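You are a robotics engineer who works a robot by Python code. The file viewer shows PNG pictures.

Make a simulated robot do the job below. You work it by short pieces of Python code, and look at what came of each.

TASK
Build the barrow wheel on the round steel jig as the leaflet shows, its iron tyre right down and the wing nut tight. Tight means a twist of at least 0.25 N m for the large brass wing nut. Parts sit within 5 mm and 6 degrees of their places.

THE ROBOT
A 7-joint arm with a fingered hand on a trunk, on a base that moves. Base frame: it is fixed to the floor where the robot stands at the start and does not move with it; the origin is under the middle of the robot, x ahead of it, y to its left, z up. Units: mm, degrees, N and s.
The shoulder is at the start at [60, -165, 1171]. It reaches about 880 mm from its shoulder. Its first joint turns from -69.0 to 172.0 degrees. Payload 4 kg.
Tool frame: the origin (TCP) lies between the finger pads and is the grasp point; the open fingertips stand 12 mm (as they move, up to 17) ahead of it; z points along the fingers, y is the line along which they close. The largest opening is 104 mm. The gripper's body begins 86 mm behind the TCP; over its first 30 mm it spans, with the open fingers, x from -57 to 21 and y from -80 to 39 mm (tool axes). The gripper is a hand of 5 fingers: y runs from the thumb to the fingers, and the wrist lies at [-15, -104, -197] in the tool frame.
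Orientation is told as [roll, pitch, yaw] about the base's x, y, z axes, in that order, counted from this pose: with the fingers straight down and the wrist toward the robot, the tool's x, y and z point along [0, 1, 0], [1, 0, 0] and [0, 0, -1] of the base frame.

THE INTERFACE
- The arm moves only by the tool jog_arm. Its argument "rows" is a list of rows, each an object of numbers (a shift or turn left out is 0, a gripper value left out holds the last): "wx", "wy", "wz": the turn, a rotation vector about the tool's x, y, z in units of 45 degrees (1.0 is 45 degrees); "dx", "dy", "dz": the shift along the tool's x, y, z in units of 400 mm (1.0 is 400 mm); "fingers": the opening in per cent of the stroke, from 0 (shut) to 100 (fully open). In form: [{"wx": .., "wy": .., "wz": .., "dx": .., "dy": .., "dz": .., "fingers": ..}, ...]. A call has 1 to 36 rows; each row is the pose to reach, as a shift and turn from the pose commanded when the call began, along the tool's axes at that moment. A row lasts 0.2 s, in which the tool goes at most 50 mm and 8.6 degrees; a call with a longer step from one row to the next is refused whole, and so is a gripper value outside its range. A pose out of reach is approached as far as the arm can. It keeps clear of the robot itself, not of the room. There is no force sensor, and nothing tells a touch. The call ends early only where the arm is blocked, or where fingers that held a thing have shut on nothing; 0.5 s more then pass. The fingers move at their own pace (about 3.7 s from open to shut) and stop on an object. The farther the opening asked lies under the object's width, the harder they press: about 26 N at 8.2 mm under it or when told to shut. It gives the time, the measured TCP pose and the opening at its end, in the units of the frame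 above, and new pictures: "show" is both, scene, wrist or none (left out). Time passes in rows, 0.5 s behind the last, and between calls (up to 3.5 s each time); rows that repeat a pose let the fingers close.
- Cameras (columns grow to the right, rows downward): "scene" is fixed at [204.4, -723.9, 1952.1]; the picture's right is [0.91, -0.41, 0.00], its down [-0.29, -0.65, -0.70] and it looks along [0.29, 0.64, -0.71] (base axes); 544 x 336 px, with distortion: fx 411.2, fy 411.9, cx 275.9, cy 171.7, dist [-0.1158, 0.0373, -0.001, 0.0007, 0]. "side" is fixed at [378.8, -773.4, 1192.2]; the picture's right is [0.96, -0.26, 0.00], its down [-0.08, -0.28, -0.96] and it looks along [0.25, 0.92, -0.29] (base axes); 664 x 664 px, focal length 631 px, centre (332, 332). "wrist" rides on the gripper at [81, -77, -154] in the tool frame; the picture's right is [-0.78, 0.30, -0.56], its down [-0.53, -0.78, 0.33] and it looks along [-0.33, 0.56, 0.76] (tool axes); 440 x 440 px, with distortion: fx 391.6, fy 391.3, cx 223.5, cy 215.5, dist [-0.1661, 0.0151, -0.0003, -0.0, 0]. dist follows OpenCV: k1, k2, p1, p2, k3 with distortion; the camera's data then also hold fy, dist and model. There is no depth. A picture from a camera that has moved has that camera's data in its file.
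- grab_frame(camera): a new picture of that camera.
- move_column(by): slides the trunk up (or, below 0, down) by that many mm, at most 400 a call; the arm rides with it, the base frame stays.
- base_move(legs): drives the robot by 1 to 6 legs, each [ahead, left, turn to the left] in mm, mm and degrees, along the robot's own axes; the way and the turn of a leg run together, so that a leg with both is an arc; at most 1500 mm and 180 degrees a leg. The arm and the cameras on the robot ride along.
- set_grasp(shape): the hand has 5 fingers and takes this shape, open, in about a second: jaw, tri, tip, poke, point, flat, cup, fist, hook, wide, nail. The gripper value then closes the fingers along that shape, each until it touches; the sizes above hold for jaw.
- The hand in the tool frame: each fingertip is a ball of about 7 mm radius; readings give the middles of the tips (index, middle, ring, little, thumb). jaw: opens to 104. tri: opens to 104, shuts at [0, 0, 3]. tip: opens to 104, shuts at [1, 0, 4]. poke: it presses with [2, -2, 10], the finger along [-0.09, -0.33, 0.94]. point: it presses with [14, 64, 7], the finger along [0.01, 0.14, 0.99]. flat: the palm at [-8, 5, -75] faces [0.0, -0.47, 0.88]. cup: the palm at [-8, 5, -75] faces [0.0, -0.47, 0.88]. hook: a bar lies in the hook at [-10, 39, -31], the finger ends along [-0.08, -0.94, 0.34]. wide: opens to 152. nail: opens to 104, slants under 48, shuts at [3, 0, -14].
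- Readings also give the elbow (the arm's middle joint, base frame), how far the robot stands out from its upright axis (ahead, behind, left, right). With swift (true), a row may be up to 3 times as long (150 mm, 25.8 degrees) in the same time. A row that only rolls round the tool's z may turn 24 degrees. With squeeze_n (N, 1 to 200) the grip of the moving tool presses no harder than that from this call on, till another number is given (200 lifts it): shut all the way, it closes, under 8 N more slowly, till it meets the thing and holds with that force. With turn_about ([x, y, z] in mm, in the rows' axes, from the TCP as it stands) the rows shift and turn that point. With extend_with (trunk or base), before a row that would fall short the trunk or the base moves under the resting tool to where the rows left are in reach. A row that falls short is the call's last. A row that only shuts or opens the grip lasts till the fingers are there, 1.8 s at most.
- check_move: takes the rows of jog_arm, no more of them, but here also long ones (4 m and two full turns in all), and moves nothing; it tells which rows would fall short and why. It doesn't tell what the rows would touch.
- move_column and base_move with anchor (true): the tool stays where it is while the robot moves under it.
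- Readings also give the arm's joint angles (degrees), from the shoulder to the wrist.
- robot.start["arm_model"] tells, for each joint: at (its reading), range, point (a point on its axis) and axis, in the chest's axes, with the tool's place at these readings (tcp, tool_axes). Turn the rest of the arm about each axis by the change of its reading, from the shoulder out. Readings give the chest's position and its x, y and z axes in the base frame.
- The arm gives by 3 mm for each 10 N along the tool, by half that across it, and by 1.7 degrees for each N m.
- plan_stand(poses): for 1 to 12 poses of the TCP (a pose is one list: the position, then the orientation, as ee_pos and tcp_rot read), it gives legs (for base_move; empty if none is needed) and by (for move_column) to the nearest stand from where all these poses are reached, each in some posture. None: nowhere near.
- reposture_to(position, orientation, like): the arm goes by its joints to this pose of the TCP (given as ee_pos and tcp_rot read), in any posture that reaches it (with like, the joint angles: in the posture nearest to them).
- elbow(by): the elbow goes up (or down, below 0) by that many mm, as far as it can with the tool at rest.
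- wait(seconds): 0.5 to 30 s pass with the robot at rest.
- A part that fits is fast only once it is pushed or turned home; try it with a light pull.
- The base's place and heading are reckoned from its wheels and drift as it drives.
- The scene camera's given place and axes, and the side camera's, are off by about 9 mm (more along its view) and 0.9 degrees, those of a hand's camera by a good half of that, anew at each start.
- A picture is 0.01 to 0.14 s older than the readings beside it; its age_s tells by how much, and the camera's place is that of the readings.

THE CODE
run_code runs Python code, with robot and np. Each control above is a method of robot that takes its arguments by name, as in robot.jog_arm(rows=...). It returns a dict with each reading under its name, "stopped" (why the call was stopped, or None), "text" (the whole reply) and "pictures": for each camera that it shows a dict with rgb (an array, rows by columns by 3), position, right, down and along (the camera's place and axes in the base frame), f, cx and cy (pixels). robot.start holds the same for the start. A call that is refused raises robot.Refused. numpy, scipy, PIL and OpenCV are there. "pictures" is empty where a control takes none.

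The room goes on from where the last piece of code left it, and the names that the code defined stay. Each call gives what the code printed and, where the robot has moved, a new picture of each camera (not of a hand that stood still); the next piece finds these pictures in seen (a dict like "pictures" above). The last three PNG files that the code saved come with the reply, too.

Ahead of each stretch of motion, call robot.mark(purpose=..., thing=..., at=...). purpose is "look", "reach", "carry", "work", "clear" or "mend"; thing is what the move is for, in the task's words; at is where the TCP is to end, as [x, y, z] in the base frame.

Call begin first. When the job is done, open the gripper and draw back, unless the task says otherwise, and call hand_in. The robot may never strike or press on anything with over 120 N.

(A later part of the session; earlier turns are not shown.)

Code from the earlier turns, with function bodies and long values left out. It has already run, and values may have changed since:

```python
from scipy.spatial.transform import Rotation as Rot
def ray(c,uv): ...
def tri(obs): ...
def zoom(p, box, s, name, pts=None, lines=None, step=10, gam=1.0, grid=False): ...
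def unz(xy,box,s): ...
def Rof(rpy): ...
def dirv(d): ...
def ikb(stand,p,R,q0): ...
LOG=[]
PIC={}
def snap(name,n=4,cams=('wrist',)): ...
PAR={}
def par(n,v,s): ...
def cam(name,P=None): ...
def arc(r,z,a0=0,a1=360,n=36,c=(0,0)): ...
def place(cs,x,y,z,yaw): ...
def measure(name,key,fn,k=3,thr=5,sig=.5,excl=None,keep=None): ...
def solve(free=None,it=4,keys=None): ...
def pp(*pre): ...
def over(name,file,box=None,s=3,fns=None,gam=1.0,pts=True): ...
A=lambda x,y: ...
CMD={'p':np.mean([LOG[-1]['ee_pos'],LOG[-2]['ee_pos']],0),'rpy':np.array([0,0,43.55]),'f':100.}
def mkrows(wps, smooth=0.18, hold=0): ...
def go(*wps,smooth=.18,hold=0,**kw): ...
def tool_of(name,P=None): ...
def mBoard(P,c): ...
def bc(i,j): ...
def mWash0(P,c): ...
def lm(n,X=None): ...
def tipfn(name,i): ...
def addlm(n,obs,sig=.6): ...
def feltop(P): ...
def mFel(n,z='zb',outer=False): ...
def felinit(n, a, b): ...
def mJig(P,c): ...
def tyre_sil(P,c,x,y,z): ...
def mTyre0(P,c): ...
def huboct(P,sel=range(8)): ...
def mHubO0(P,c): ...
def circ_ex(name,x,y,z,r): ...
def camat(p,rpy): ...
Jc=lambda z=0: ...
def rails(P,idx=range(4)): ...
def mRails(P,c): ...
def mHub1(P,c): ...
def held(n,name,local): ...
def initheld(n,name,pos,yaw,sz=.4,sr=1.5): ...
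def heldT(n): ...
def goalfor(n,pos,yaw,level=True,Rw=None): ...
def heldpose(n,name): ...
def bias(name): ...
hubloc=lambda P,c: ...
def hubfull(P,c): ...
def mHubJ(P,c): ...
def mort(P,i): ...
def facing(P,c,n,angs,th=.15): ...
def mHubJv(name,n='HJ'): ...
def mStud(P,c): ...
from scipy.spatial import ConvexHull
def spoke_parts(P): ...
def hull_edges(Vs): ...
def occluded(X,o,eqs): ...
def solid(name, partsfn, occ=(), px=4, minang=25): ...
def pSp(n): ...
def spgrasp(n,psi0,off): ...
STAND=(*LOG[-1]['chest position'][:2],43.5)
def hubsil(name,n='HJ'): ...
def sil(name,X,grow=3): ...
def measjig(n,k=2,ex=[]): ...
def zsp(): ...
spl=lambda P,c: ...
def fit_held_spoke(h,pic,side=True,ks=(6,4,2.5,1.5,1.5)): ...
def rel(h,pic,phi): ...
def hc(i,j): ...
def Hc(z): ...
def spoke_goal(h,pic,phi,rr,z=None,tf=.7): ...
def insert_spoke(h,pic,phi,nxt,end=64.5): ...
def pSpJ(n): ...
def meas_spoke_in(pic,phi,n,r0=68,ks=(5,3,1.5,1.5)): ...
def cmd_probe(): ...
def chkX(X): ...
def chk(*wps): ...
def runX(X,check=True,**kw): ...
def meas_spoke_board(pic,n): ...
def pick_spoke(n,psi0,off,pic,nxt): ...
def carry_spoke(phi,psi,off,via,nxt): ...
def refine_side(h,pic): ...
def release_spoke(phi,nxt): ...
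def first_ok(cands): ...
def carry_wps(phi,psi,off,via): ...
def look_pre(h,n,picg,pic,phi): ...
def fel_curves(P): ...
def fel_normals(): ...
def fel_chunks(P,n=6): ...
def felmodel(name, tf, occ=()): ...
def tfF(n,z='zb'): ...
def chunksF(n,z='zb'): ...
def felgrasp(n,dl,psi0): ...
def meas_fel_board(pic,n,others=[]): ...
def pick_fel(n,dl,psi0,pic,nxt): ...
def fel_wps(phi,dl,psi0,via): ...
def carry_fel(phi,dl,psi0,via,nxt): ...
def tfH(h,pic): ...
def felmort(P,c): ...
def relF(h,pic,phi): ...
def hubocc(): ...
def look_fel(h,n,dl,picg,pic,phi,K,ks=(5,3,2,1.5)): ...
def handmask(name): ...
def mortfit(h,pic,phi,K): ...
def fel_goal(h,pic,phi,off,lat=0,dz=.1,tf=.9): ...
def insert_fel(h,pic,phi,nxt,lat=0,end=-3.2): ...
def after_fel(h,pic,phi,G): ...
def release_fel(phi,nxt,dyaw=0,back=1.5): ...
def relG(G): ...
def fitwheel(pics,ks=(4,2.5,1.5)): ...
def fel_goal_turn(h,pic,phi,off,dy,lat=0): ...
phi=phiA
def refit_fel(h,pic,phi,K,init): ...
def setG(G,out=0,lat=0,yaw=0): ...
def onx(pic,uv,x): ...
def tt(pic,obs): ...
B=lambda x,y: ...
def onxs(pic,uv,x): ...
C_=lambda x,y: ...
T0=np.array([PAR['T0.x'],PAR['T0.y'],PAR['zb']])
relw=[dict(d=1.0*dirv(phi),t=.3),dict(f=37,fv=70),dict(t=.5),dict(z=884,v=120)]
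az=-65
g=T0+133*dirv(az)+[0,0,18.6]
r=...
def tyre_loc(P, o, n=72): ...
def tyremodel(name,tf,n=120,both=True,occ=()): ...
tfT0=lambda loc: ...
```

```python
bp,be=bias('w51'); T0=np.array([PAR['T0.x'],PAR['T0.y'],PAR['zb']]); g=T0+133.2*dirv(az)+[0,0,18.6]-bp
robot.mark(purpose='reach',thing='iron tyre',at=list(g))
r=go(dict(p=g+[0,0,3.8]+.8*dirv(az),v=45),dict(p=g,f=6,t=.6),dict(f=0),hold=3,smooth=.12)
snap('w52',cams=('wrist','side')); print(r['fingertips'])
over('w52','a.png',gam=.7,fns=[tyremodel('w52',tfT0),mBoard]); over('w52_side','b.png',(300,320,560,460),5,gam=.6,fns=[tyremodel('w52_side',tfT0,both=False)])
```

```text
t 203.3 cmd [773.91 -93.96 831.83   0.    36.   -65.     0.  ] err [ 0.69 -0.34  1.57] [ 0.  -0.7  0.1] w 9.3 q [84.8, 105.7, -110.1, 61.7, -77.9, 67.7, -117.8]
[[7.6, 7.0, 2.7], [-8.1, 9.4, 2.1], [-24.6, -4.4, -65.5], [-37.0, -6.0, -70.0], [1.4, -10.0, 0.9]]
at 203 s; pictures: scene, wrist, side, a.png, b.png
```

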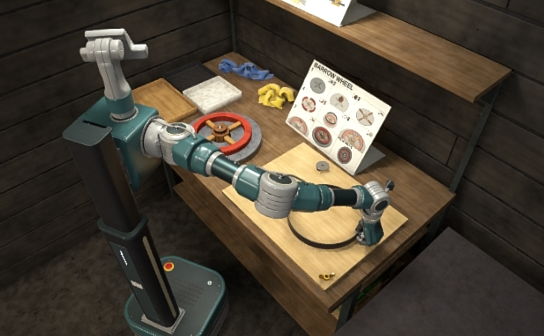

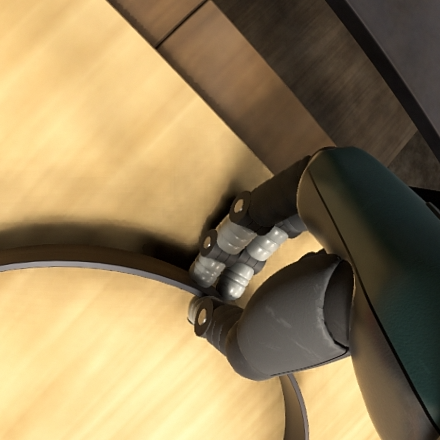

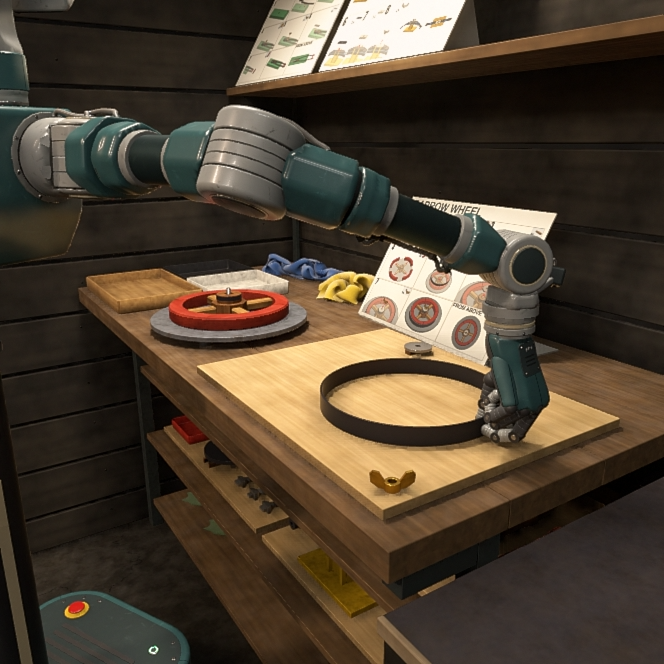

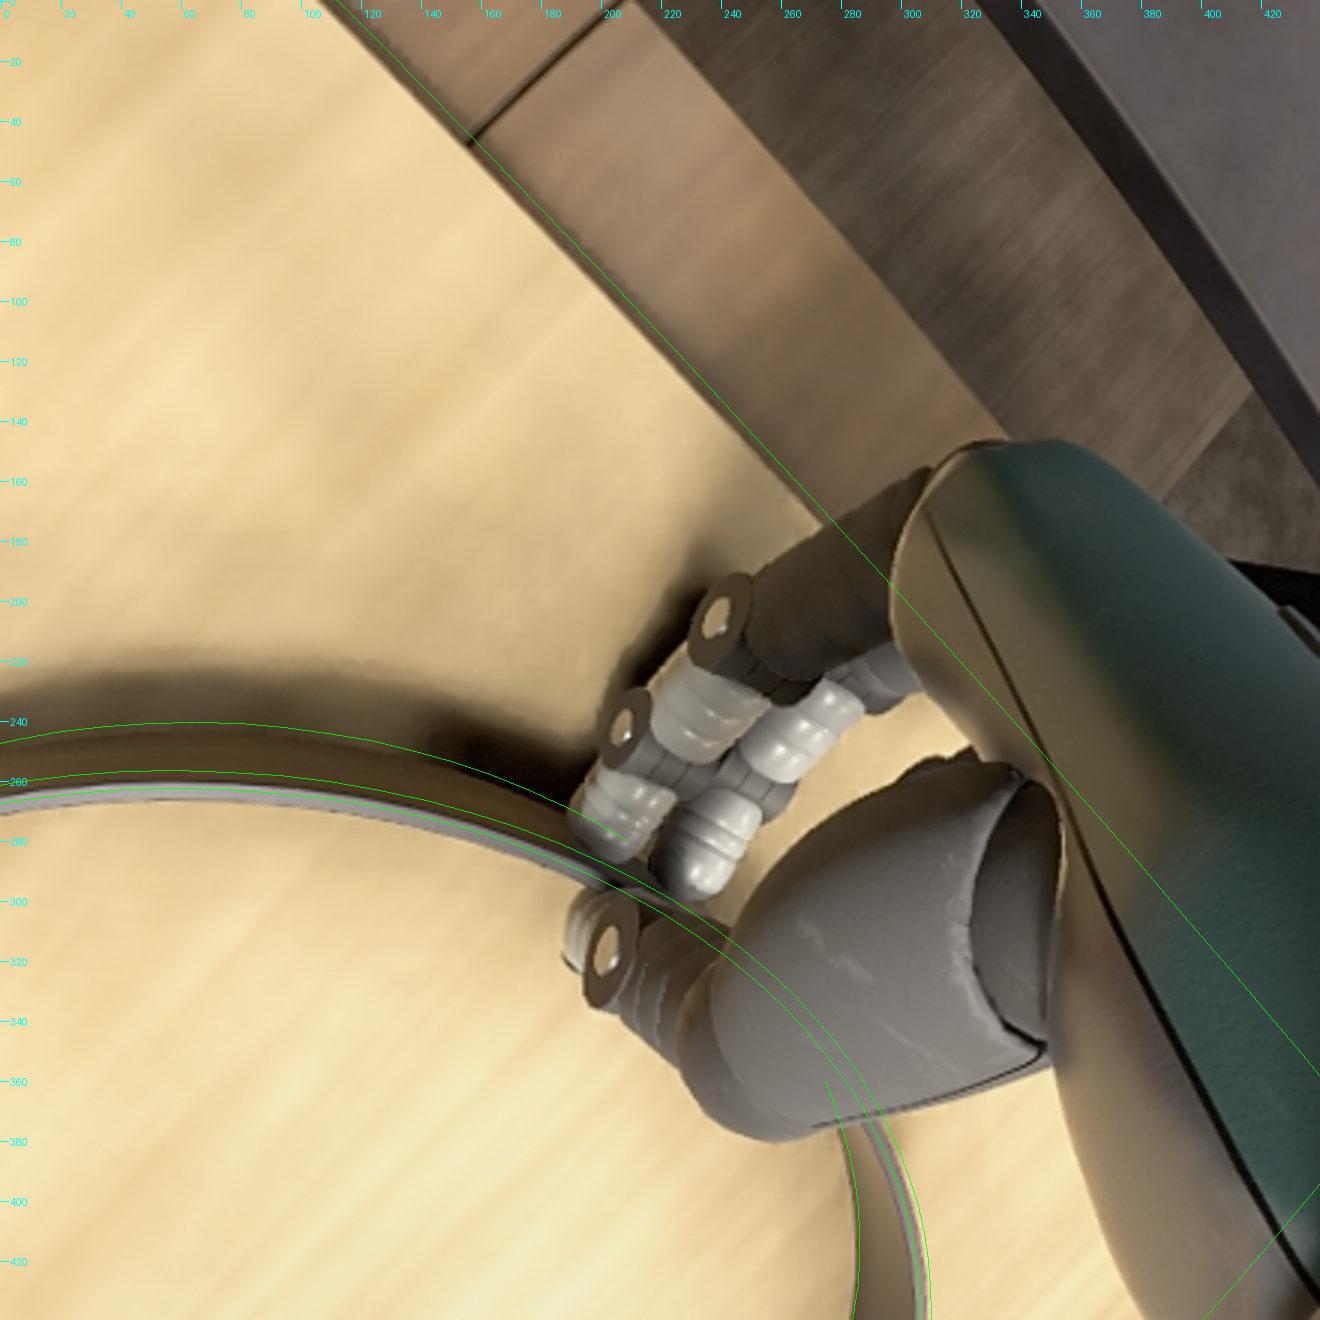

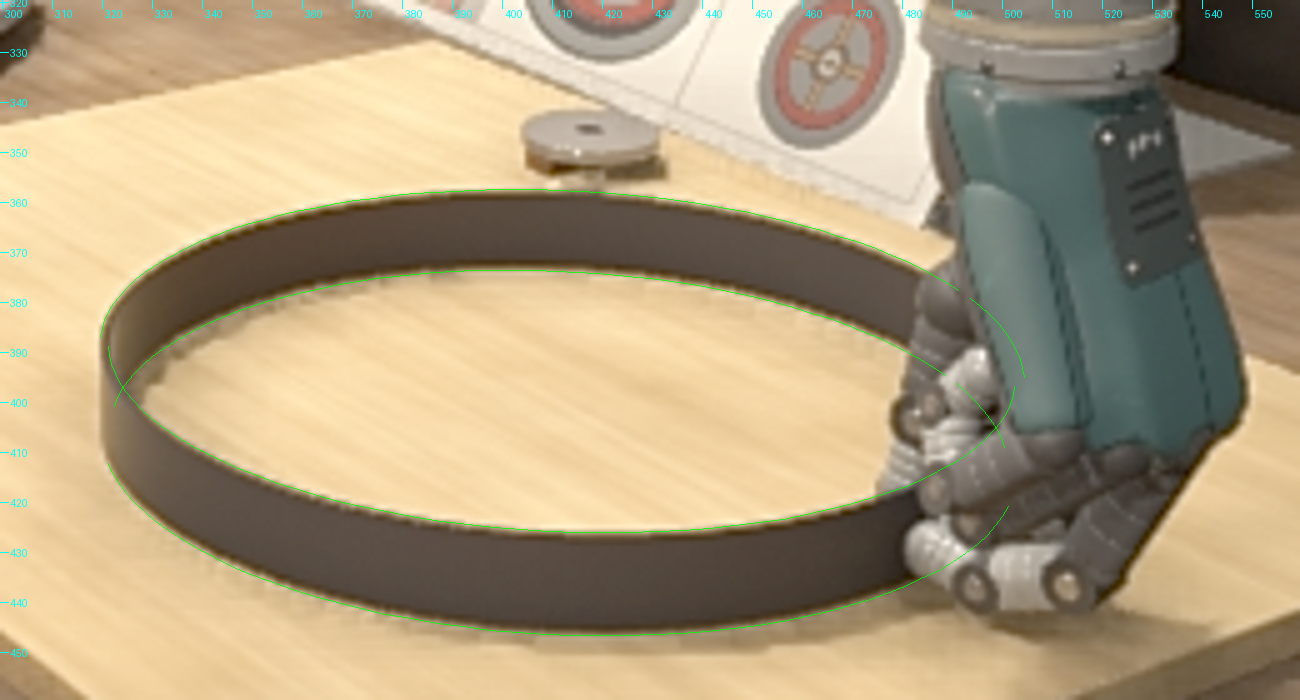

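```python
gj=Jc(PAR['zj']+18.6)+133*dirv(az)
robot.mark(purpose='carry',thing='iron tyre',at=list(gj+[0,0,12]))
r=go(dict(d=[0,0,40],rpy=[0,41,az],v=28),hold=1,smooth=.25)
snap('w53',cams=('wrist','side','scene')); print(r['fingertips'])
over('w53','a.png',gam=.7,fns=[mBoard]); over('w53_side','b.png',(300,300,560,460),5,gam=.6,fns=[tyremodel('w53_side',tfT0,both=False)])
```

```text
t 207.0 cmd [773.91 -93.96 871.83   0.    41.   -65.     0.  ] err [0.49 1.36 0.47] [0. 0. 0.] w 9.3 q [84.9, 106.1, -103.5, 58.0, -75.5, 77.2, -122.1]
[[8.0, 8.8, 2.7], [-9.4, 10.9, 1.8], [-24.6, -4.4, -65.5], [-37.0, -6.0, -70.0], [0.4, -11.3, 2.0]]
at 207 s; pictures: scene, wrist, side, a.png, b.png
```

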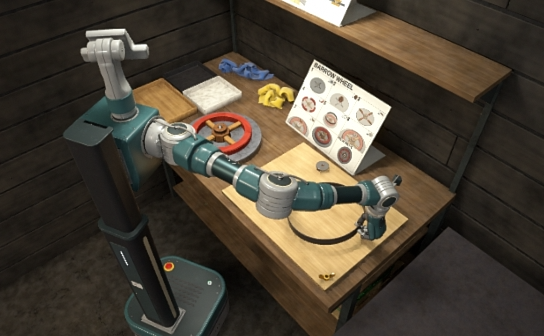

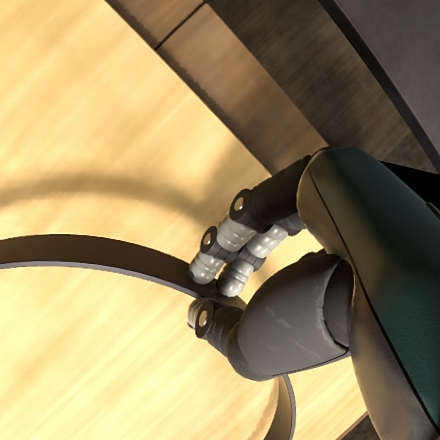

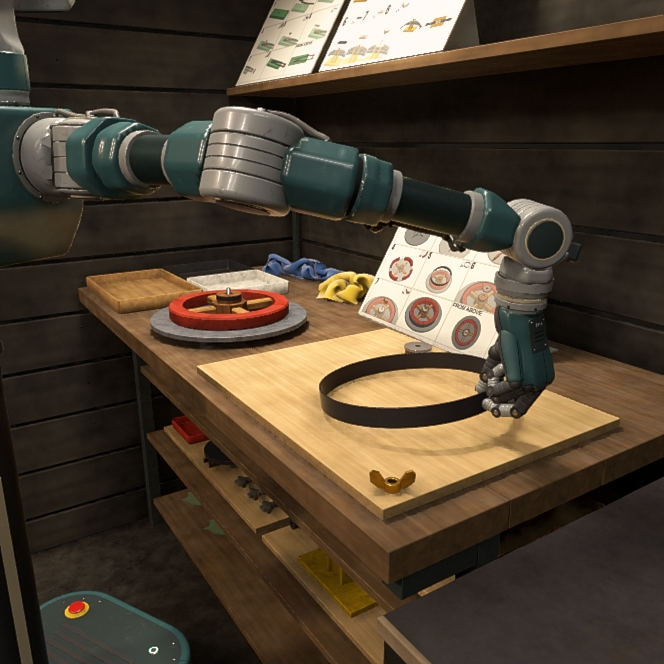

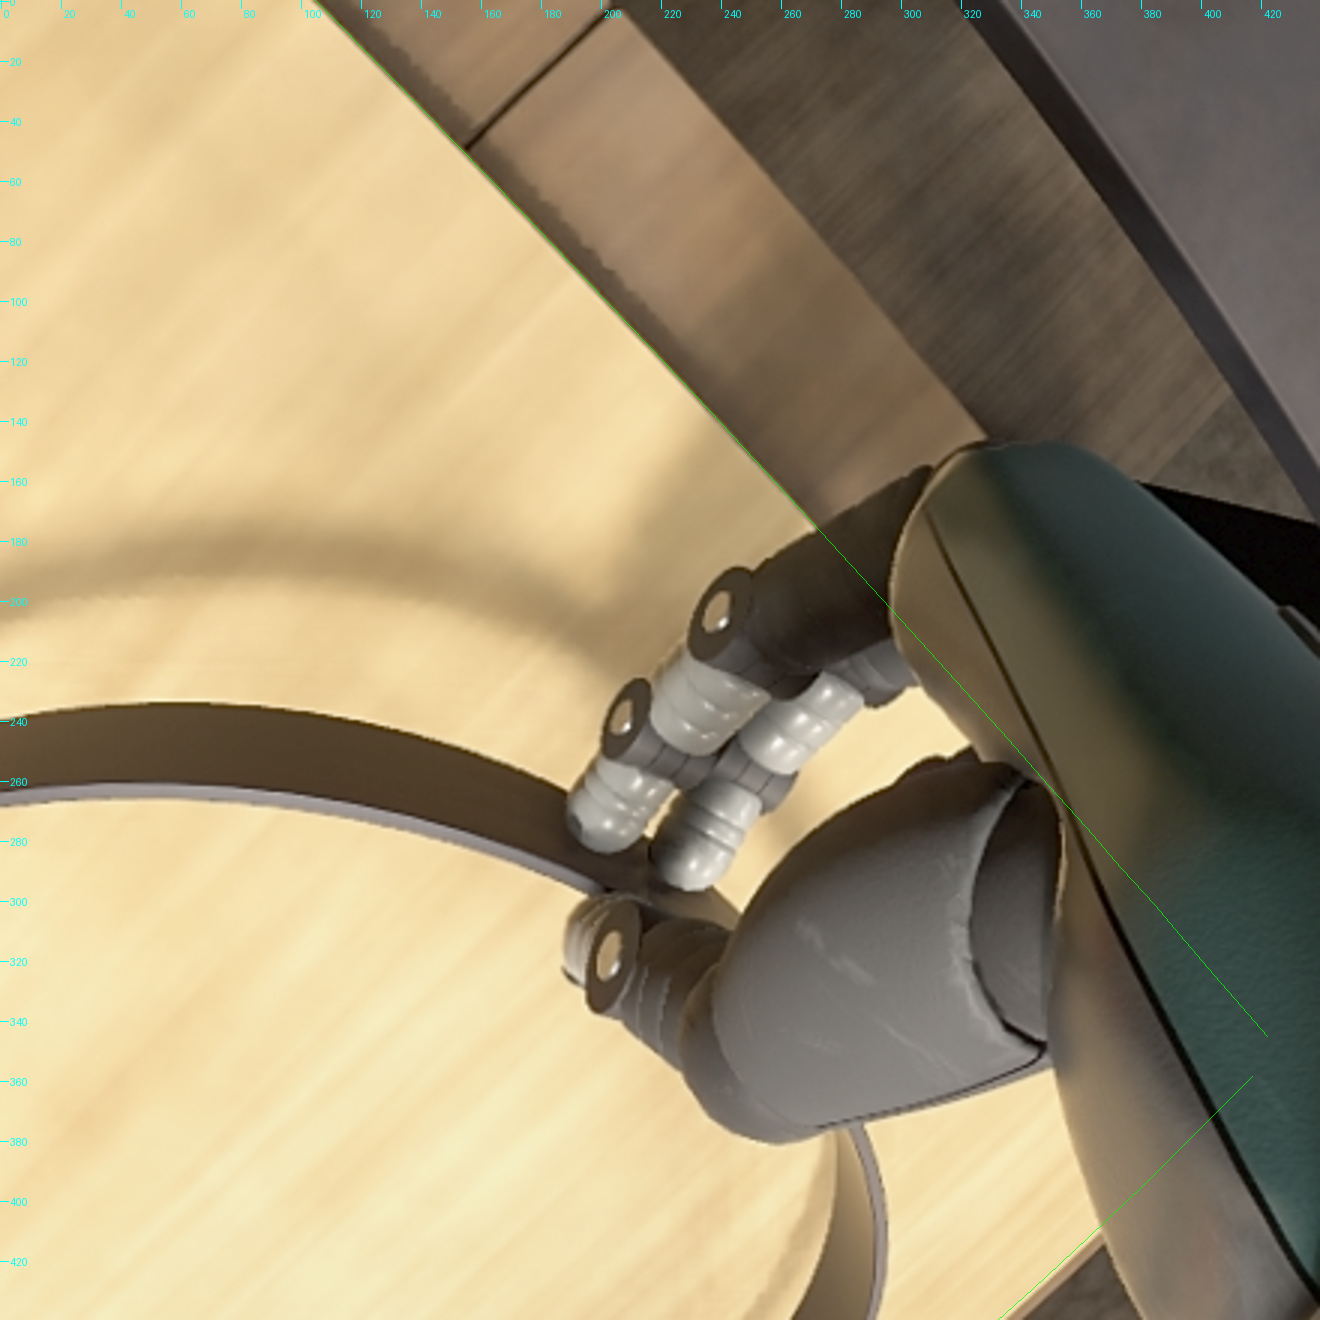

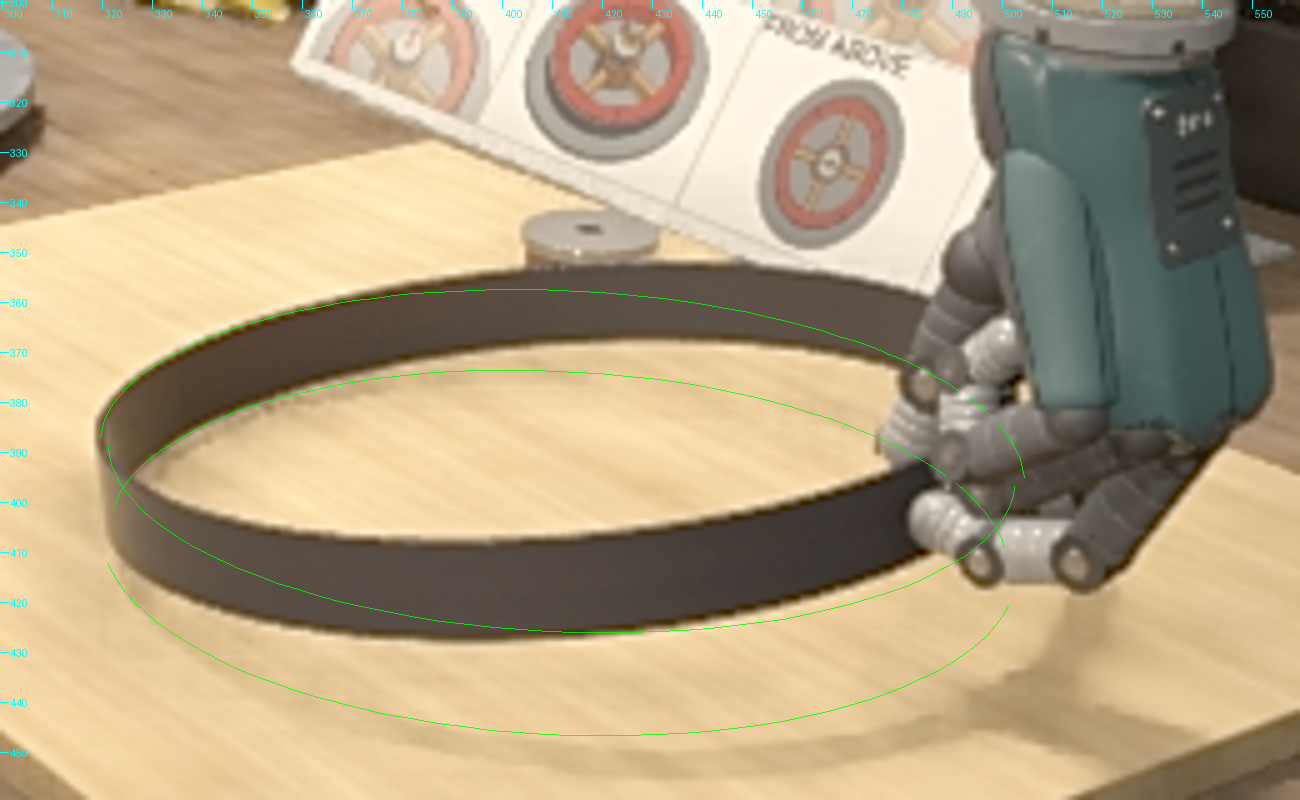

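```python
def tfT(n):
    # pose by the held point of the band (top, mid-wall); a: azimuth of held point; dr: droop; ro: roll
    def tf(loc):
        def f(P,c):
            R=Rot.from_euler('xyz',[P[n+'.ro'],-P[n+'.dr'],P[n+'.a']],degrees=True).as_matrix()
            return [(q-[132.5,0,28])@R.T+[P[n+'.x'],P[n+'.y'],P[n+'.z']] for q in loc(P,c)]
        return f
    return tf
def frameT(n):
    fr=tfT(n)(lambda P,c:[np.r_[np.zeros((1,3)),np.eye(3)]])(PAR,None)[0]; return fr[0],(fr[1:]-fr[0]).T
def handsil(pic,cn):
    p,R=tool_of(pic); X=np.array([[x,y,z] for x in (-55,22) for y,z in [(-22,12),(18,12),(55,-30),(35,-95),(-60,-130),(-35,-40),(-150,-230),(-60,-230)]])@R.T+p
    return sil(pic+'_'+cn,X,1)
def fit_tyre(n,pic,dr,top=None,a=None,occ=(),ks=(8,5,3,2,1.5),ro=0,cams=('side',)):
    p,R=tool_of(pic); q=p+R@(np.array([0,-6.5,-5.5]) if top is None else top)
    for k_,v,s in zip(['x','y','z','a','dr','ro'],[*q,CMD['rpy'][2] if a is None else a,dr,ro],[3,3,3,3,5,3]): par(f'{n}.{k_}',v,s)
    for k in ks:
        measure(pic,n,tyremodel(pic,tfT(n),both=k<3,occ=occ),k=k,sig=.5 if k<4 else 2)
        for cn in cams: measure(pic+'_'+cn,n,tyremodel(pic+'_'+cn,tfT(n),both=False,n=72,occ=occ),k=max(1.25,k/2),sig=.4 if k<4 else 1,excl=[handsil(pic,cn)],thr=10)
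        solve([n+'.'],it=3)
    pp(n+'.'); o,Rt_=frameT(n); tp=np.array(PIC[pic]['state']['fingertips'])[[0,1,4]]@R.T+p; L=(tp-o)@Rt_
    print('tips r',np.hypot(L[:,0],L[:,1]),'z',L[:,2],'centre',o,'far bottom',o+Rt_@[-133,0,0],'top in tool',R.T@(o+Rt_@[132.5,0,28]-p))
for pic in ('w52','w53'):
    for k in (4,2): measure(pic,'board',mBoard,k=k); solve([pic+':'])
    print(bias(pic))
fit_tyre('t52','w52',0); fit_tyre('t53','w53',8.6)
over('w53','a.png',gam=.7); over('w53_side','b.png',(300,300,560,460),5,gam=.6)
```

```text
(array([-0.69,  2.76,  1.03]), array([ 0.1 , -0.52,  0.21]))
(array([-0.67,  1.  ,  1.52]), array([0.  , 0.08, 0.17]))
t52.x=773.79(2.38)  t52.y=-91.92(1.09)  t52.z=841.44(0.18)  t52.a=-65.33(1.13)  t52.dr=-0.05(0.06)  t52.ro=-0.02(0.06)
tips r [135.9  138.38 122.95] z [13.17 12.24 24.48] centre [718.47  28.51 813.56] far bottom [662.97 149.38 813.69] top in tool [ 0.22 -4.26 -7.5 ]
t53.x=769.51(2.15)  t53.y=-91.53(1.07)  t53.z=877.64(0.18)  t53.a=-65.61(1.03)  t53.dr=7.53(0.06)  t53.ro=1.74(0.15)
tips r [138.85 140.92 125.83] z [14.68 14.19 30.43] centre [717.55  25.12 832.53] far bottom [663.11 145.21 815.1 ] top in tool [-2.77 -5.   -1.34]
at 207 s; pictures: a.png, b.png
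```

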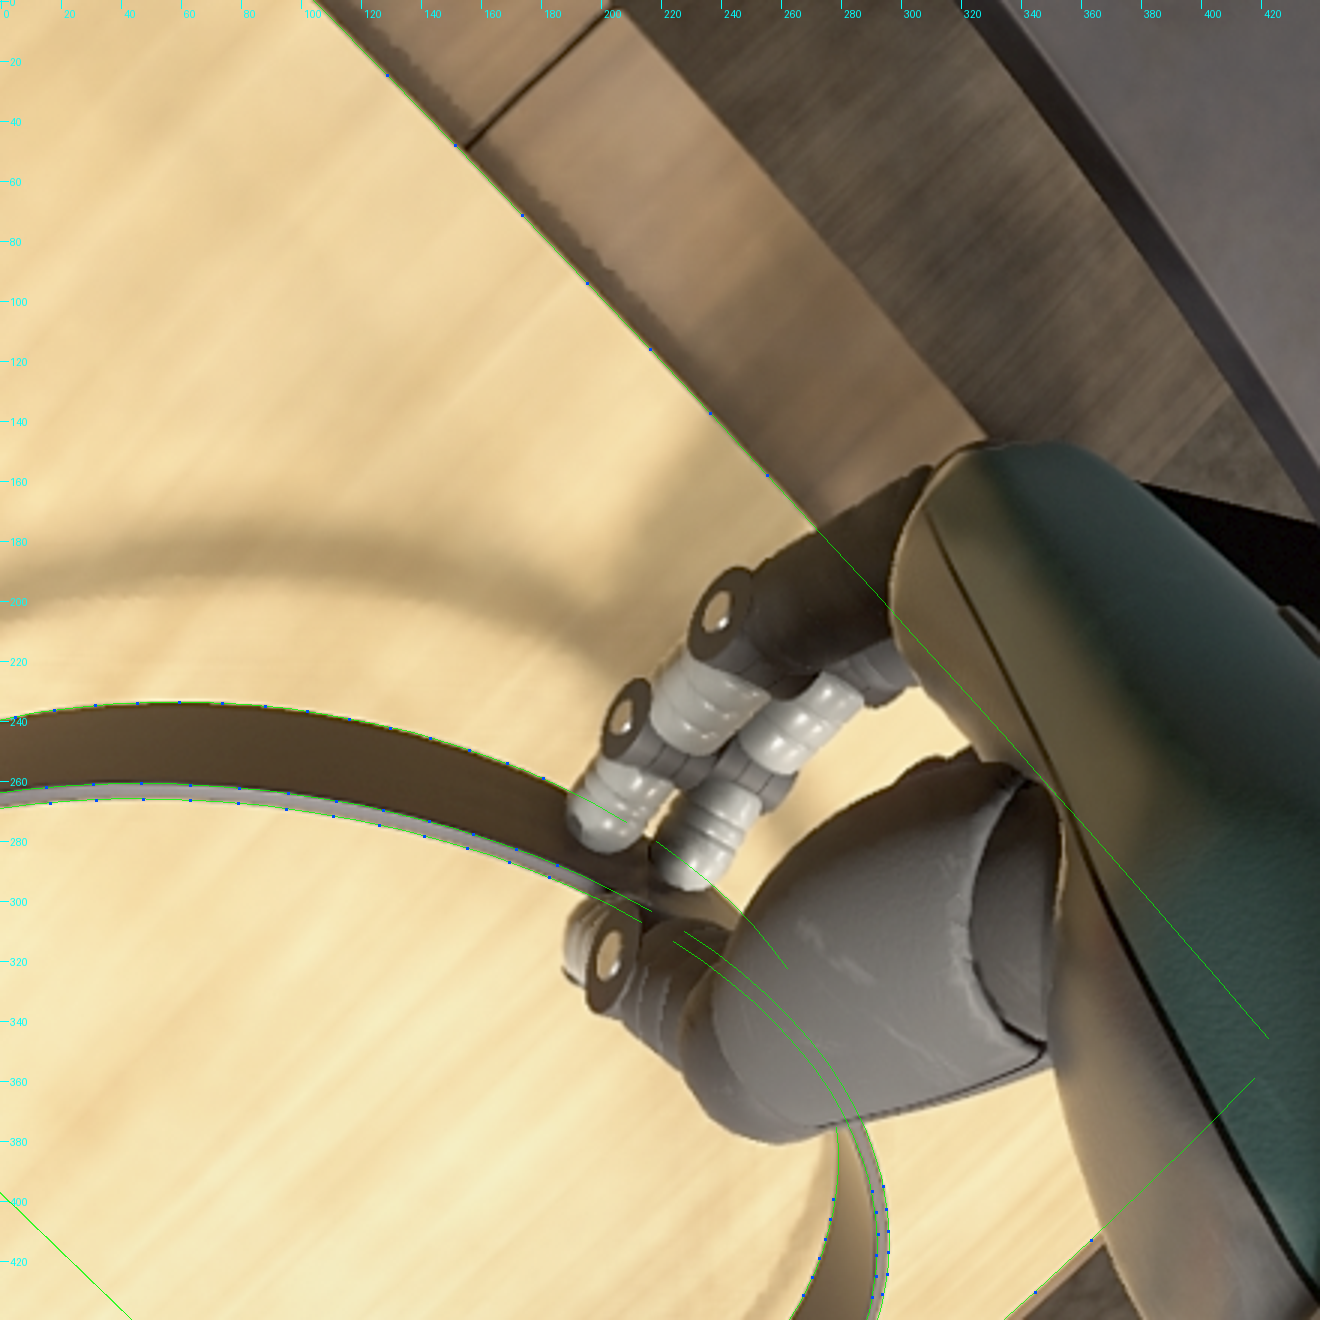

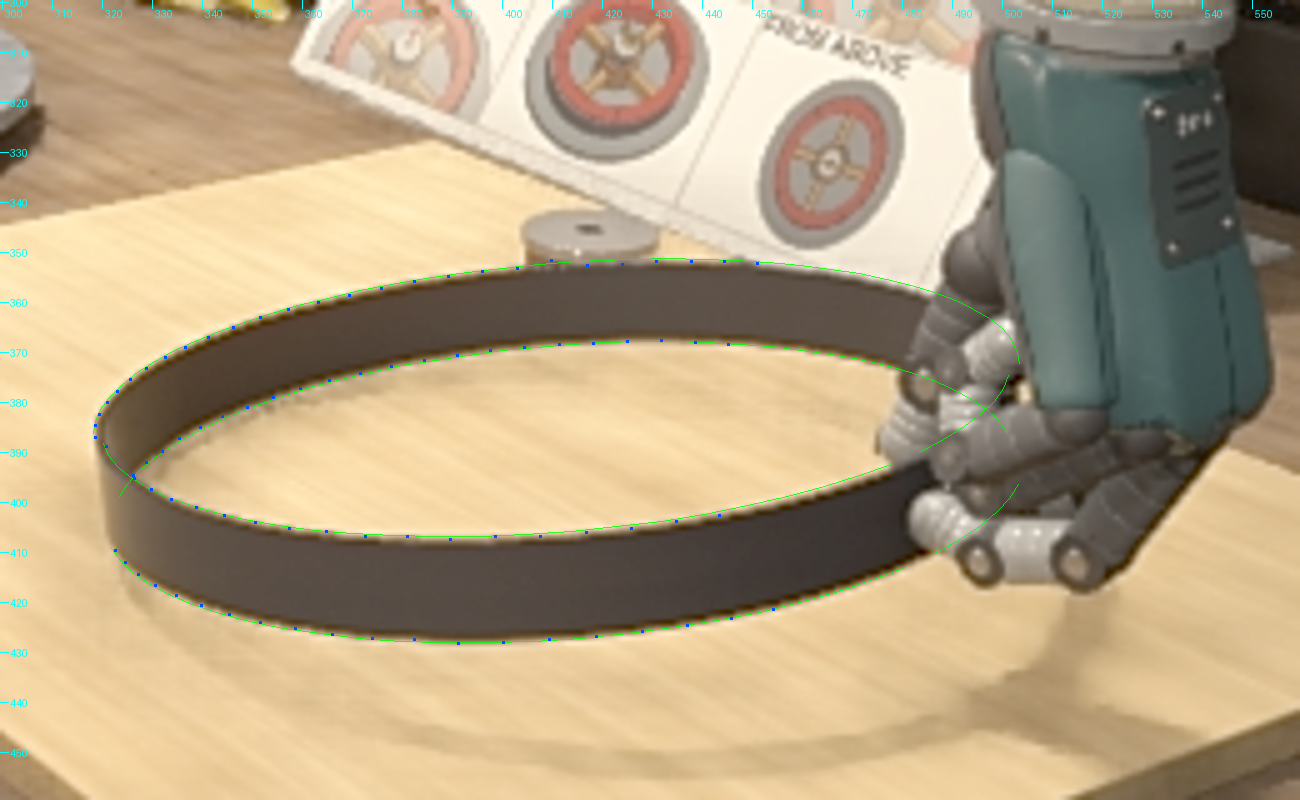

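```python
snap('w54',cams=('wrist','side','scene'))
for k in (4,2): measure('w54','board',mBoard,k=k); solve(['w54:'])
print(bias('w54')); fit_tyre('t54','w54',7.5,top=np.array([-2.7,-5,-1.3]),ro=1.7,ks=(3,2,1.5))
for n in ('t52','t53','t54'):
    X=tfT(n)(lambda P,c:[arc(133.8,0,n=360)])(PAR,None)[0]; print(n,X[X[:,2].argmin()])
print([ (l['time'],l['tcp_rot'],l['chest position'],l['chest axes'][2]) for l in LOG[-3:]])
a=np.concatenate([PIC[k+'_side']['rgb'][345:420,312:420] for k in ('w52','w54')],0); zoom(a,(0,0,108,150),9,'a.png',gam=.7)
d=PIC['w54']['rgb'].astype(int)-PIC['w53']['rgb']; zoom(np.clip(128+2*d,0,255).astype(np.uint8),(0,180,330,440),3,'b.png')
```

```text
(array([-0.67,  1.  ,  1.52]), array([0.  , 0.08, 0.17]))
t54.x=769.78(2.41)  t54.y=-91.33(1.10)  t54.z=877.64(0.17)  t54.a=-65.48(1.16)  t54.dr=7.54(0.06)  t54.ro=1.75(0.16)
tips r [138.9  140.98 125.89] z [14.67 14.19 30.43] centre [717.57  25.19 832.51] far bottom [662.85 145.15 815.06] top in tool [-2.43 -5.04 -1.3 ]
t52 [807.51 -71.36 813.43]
t53 [637.7  130.96 814.55]
t54 [637.48 130.85 814.49]
[(199.8, [-0.1, 35.9, -64.9], [144.5, 280.3, 1169.0], [0.0036, -0.0036, 1.0]), (203.3, [0.0, 35.3, -64.9], [143.2, 280.6, 1169.3], [0.0026, -0.0028, 1.0]), (207.0, [0.0, 41.0, -65.0], [145.4, 279.3, 1169.1], [0.0041, -0.0039, 1.0])]
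at 207 s; pictures: a.png, b.png
```

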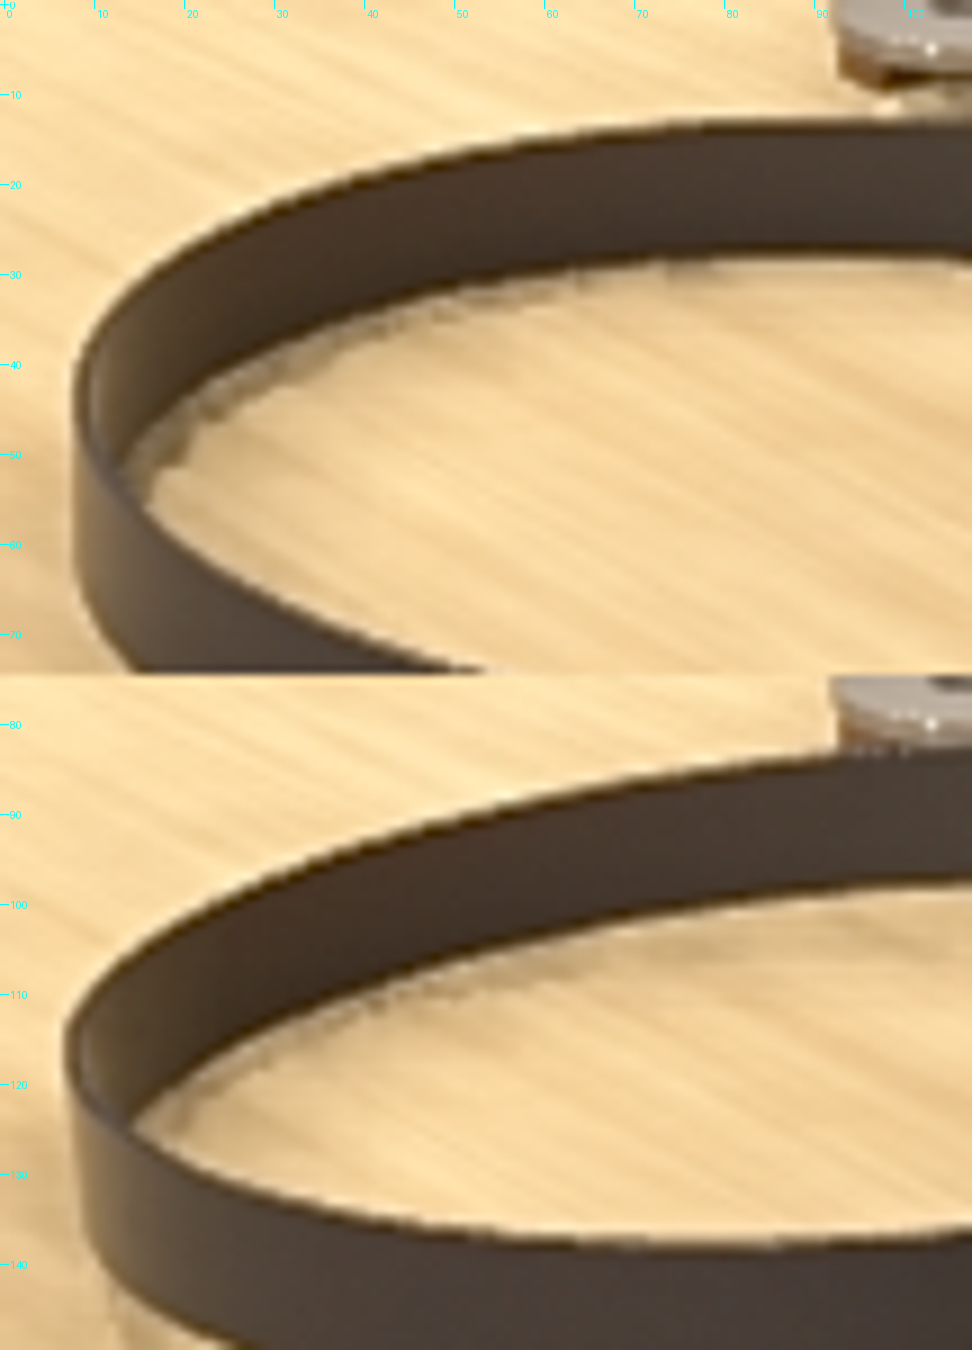

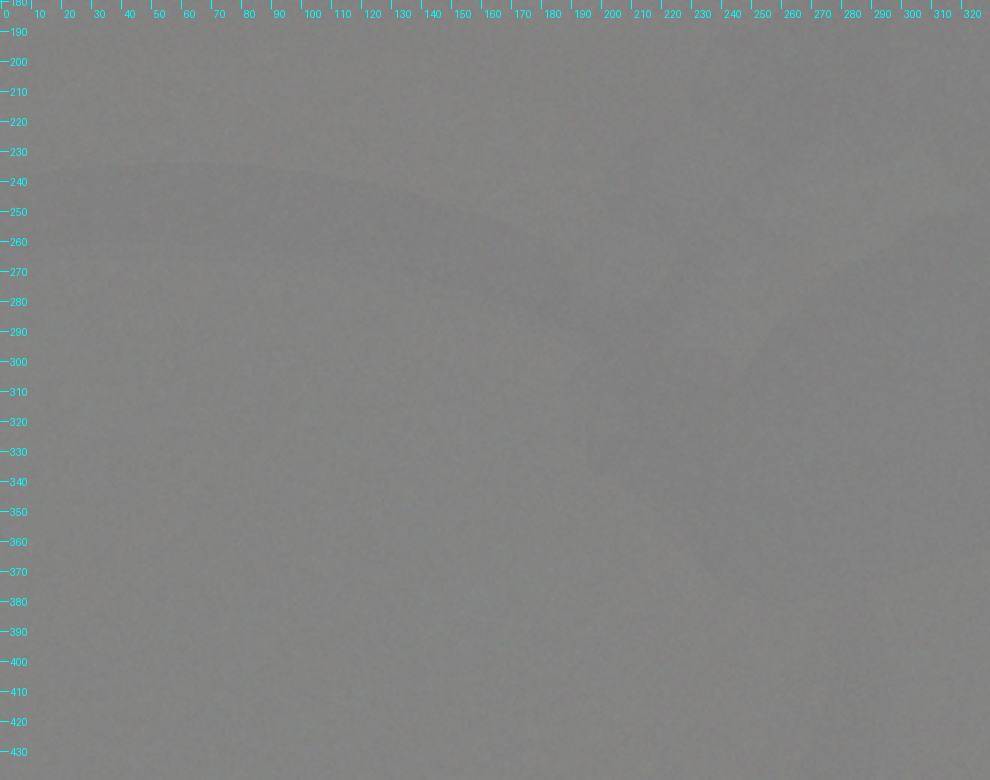

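```python
snap('w55')
print(CMD)
print(LOG[-1]['text'] if 'text' in LOG[-1] else LOG[-1].keys())
from PIL import Image
Image.fromarray(PIC['w55']['rgb']).resize((880,880),Image.LANCZOS).save('a.png')
Image.fromarray(PIC['w55_side']['rgb']).save('b.png')
import inspect
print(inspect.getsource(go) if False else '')
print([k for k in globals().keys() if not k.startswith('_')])
```

```text
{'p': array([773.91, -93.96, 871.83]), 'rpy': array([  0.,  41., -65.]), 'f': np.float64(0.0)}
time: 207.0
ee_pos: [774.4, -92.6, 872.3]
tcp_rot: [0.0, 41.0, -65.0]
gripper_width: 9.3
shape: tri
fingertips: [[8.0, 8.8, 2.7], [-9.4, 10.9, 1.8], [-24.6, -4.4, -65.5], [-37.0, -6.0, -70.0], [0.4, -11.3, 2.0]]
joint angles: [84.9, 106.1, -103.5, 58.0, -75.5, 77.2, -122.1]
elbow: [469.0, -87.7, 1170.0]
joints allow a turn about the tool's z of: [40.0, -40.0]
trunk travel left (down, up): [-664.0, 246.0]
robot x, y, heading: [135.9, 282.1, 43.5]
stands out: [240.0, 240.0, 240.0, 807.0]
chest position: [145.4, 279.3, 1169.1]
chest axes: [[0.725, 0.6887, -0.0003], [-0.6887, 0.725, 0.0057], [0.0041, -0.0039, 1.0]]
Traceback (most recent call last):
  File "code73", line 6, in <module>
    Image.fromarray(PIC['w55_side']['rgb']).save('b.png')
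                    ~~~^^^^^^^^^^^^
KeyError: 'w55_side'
at 207 s; pictures: a.png
```

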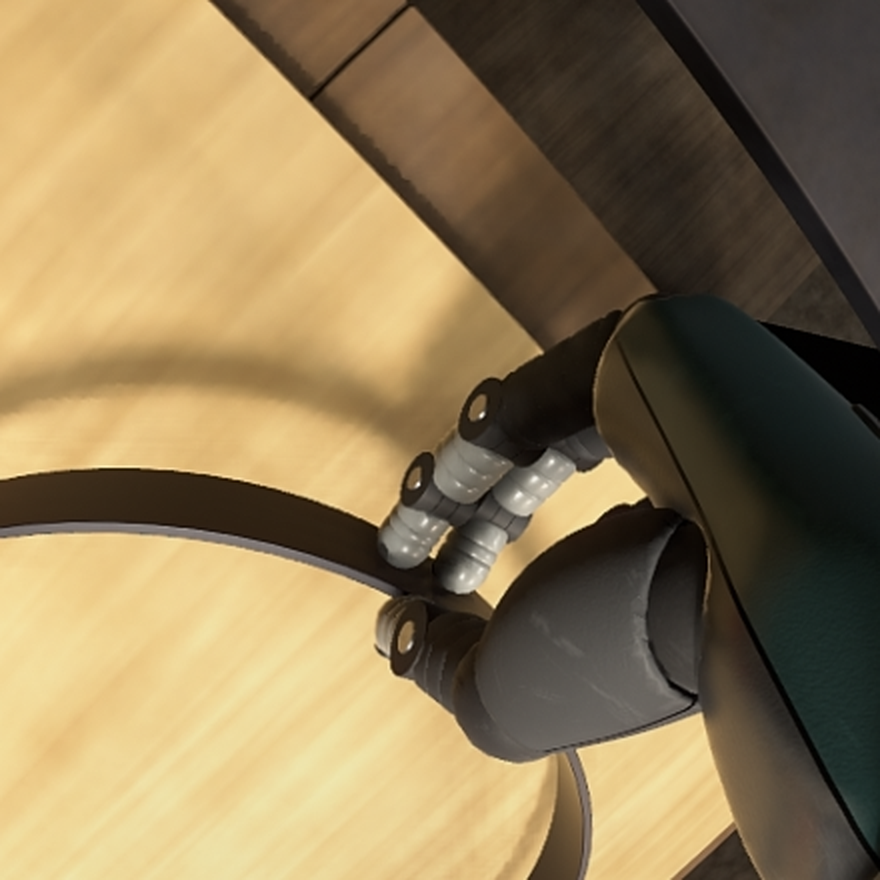

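```python
snap('w55',cams=('wrist','side','scene'))
Image.fromarray(PIC['w55_side']['rgb']).save('b.png')
Image.fromarray(PIC['w55_scene']['rgb']).resize((1088,672),Image.LANCZOS).save('c.png')
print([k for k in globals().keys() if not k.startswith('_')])
```

```text
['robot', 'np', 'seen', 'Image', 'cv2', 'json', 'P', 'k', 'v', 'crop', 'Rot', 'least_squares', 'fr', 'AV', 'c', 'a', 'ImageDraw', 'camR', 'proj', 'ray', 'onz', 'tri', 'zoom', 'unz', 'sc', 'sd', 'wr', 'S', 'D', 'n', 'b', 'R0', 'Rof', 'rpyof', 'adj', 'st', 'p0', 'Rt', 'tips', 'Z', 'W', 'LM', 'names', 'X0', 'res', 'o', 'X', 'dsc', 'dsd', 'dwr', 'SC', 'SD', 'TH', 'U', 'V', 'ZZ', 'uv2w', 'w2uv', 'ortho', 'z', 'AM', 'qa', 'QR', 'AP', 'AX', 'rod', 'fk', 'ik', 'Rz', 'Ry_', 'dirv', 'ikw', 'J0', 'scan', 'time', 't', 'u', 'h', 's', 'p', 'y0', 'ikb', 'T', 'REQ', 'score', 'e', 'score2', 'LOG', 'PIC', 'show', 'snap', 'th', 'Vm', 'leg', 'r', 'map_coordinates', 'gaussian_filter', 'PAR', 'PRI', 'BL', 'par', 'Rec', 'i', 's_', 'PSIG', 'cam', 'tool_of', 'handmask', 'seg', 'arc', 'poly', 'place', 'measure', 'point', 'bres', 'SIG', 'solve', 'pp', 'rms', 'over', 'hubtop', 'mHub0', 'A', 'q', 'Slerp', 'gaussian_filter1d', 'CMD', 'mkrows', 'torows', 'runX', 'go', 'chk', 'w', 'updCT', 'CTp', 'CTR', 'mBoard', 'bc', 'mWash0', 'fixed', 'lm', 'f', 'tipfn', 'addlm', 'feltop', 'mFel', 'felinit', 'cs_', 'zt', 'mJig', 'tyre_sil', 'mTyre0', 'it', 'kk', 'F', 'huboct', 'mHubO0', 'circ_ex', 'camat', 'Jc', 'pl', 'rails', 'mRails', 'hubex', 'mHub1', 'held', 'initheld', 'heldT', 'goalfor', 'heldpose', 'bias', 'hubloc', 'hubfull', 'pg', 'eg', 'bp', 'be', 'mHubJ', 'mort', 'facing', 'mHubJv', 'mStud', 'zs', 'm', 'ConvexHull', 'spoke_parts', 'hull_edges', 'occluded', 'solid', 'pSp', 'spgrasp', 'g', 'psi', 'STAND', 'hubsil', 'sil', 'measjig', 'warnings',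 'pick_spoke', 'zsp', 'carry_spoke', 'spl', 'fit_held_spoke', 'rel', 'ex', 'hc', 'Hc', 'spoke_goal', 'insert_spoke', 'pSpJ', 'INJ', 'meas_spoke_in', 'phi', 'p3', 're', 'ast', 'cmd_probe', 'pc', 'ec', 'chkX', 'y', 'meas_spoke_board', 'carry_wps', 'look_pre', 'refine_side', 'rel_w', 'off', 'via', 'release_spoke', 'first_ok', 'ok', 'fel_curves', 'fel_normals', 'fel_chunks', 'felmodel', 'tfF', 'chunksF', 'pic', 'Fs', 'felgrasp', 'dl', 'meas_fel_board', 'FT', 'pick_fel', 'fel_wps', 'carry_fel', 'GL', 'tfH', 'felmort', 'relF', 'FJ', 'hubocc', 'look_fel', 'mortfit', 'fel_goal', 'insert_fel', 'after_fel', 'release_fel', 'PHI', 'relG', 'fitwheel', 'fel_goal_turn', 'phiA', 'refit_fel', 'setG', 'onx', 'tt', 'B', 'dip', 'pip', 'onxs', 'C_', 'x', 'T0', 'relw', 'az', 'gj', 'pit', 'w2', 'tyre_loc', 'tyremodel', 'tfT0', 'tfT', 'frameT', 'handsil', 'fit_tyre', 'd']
at 207 s; pictures: b.png, c.png
```

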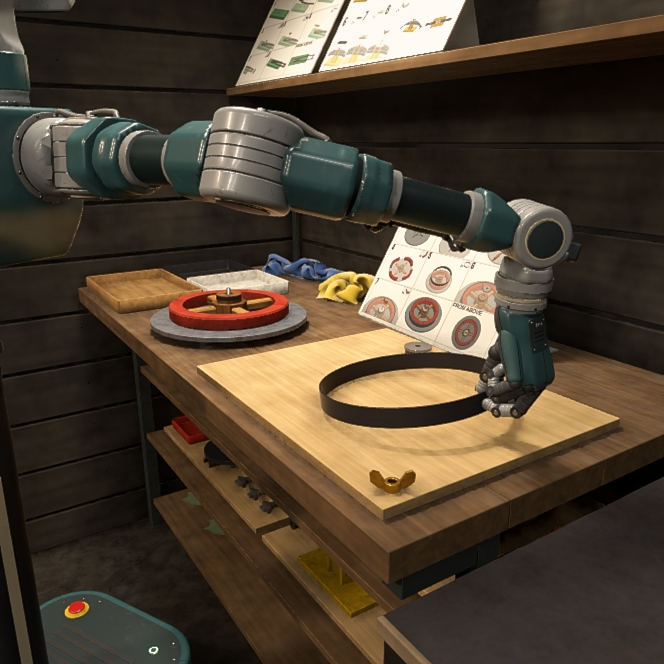

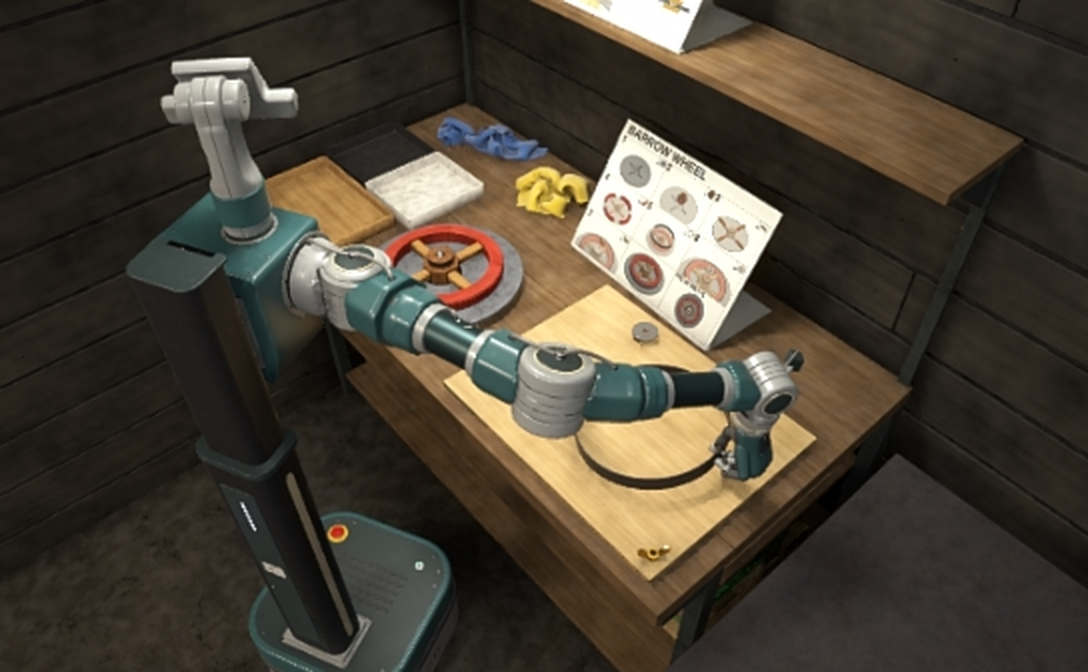

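```python
robot.mark(purpose='carry',thing='iron tyre',at=list(map(float,Jc(848)+133*dirv(-65))))
go(dict(d=[0,0,10],rpy=[0,47,-65],v=15,w=7))
print(LOG[-1]['text'][:400])
snap('w56',cams=('wrist','side','scene'))
import inspect
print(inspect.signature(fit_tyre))
print({k:round(v,2) for k,v in PAR.items() if k.startswith('T')})
```

```text
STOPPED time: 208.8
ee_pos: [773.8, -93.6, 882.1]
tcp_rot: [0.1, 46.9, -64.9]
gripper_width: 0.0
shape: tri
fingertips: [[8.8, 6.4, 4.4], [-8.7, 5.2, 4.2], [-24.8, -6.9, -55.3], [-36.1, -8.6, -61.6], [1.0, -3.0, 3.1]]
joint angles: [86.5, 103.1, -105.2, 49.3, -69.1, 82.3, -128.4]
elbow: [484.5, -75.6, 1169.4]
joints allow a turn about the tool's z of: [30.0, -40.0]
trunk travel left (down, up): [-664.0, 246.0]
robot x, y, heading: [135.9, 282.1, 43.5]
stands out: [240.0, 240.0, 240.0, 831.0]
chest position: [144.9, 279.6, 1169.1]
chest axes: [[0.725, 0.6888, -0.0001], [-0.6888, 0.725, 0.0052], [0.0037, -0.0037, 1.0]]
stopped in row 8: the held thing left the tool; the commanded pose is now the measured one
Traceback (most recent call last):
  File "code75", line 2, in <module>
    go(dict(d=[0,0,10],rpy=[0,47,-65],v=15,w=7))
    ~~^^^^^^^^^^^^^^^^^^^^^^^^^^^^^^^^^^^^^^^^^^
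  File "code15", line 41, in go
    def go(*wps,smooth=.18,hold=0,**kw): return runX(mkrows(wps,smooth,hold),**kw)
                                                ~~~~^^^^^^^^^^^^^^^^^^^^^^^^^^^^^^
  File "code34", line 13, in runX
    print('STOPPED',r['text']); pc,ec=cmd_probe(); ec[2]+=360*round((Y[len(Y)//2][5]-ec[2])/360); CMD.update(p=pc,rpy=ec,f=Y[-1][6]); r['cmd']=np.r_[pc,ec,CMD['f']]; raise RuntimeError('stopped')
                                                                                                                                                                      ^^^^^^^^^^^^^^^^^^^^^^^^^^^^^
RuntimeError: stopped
at 209 s; pictures: scene, wrist, side
```

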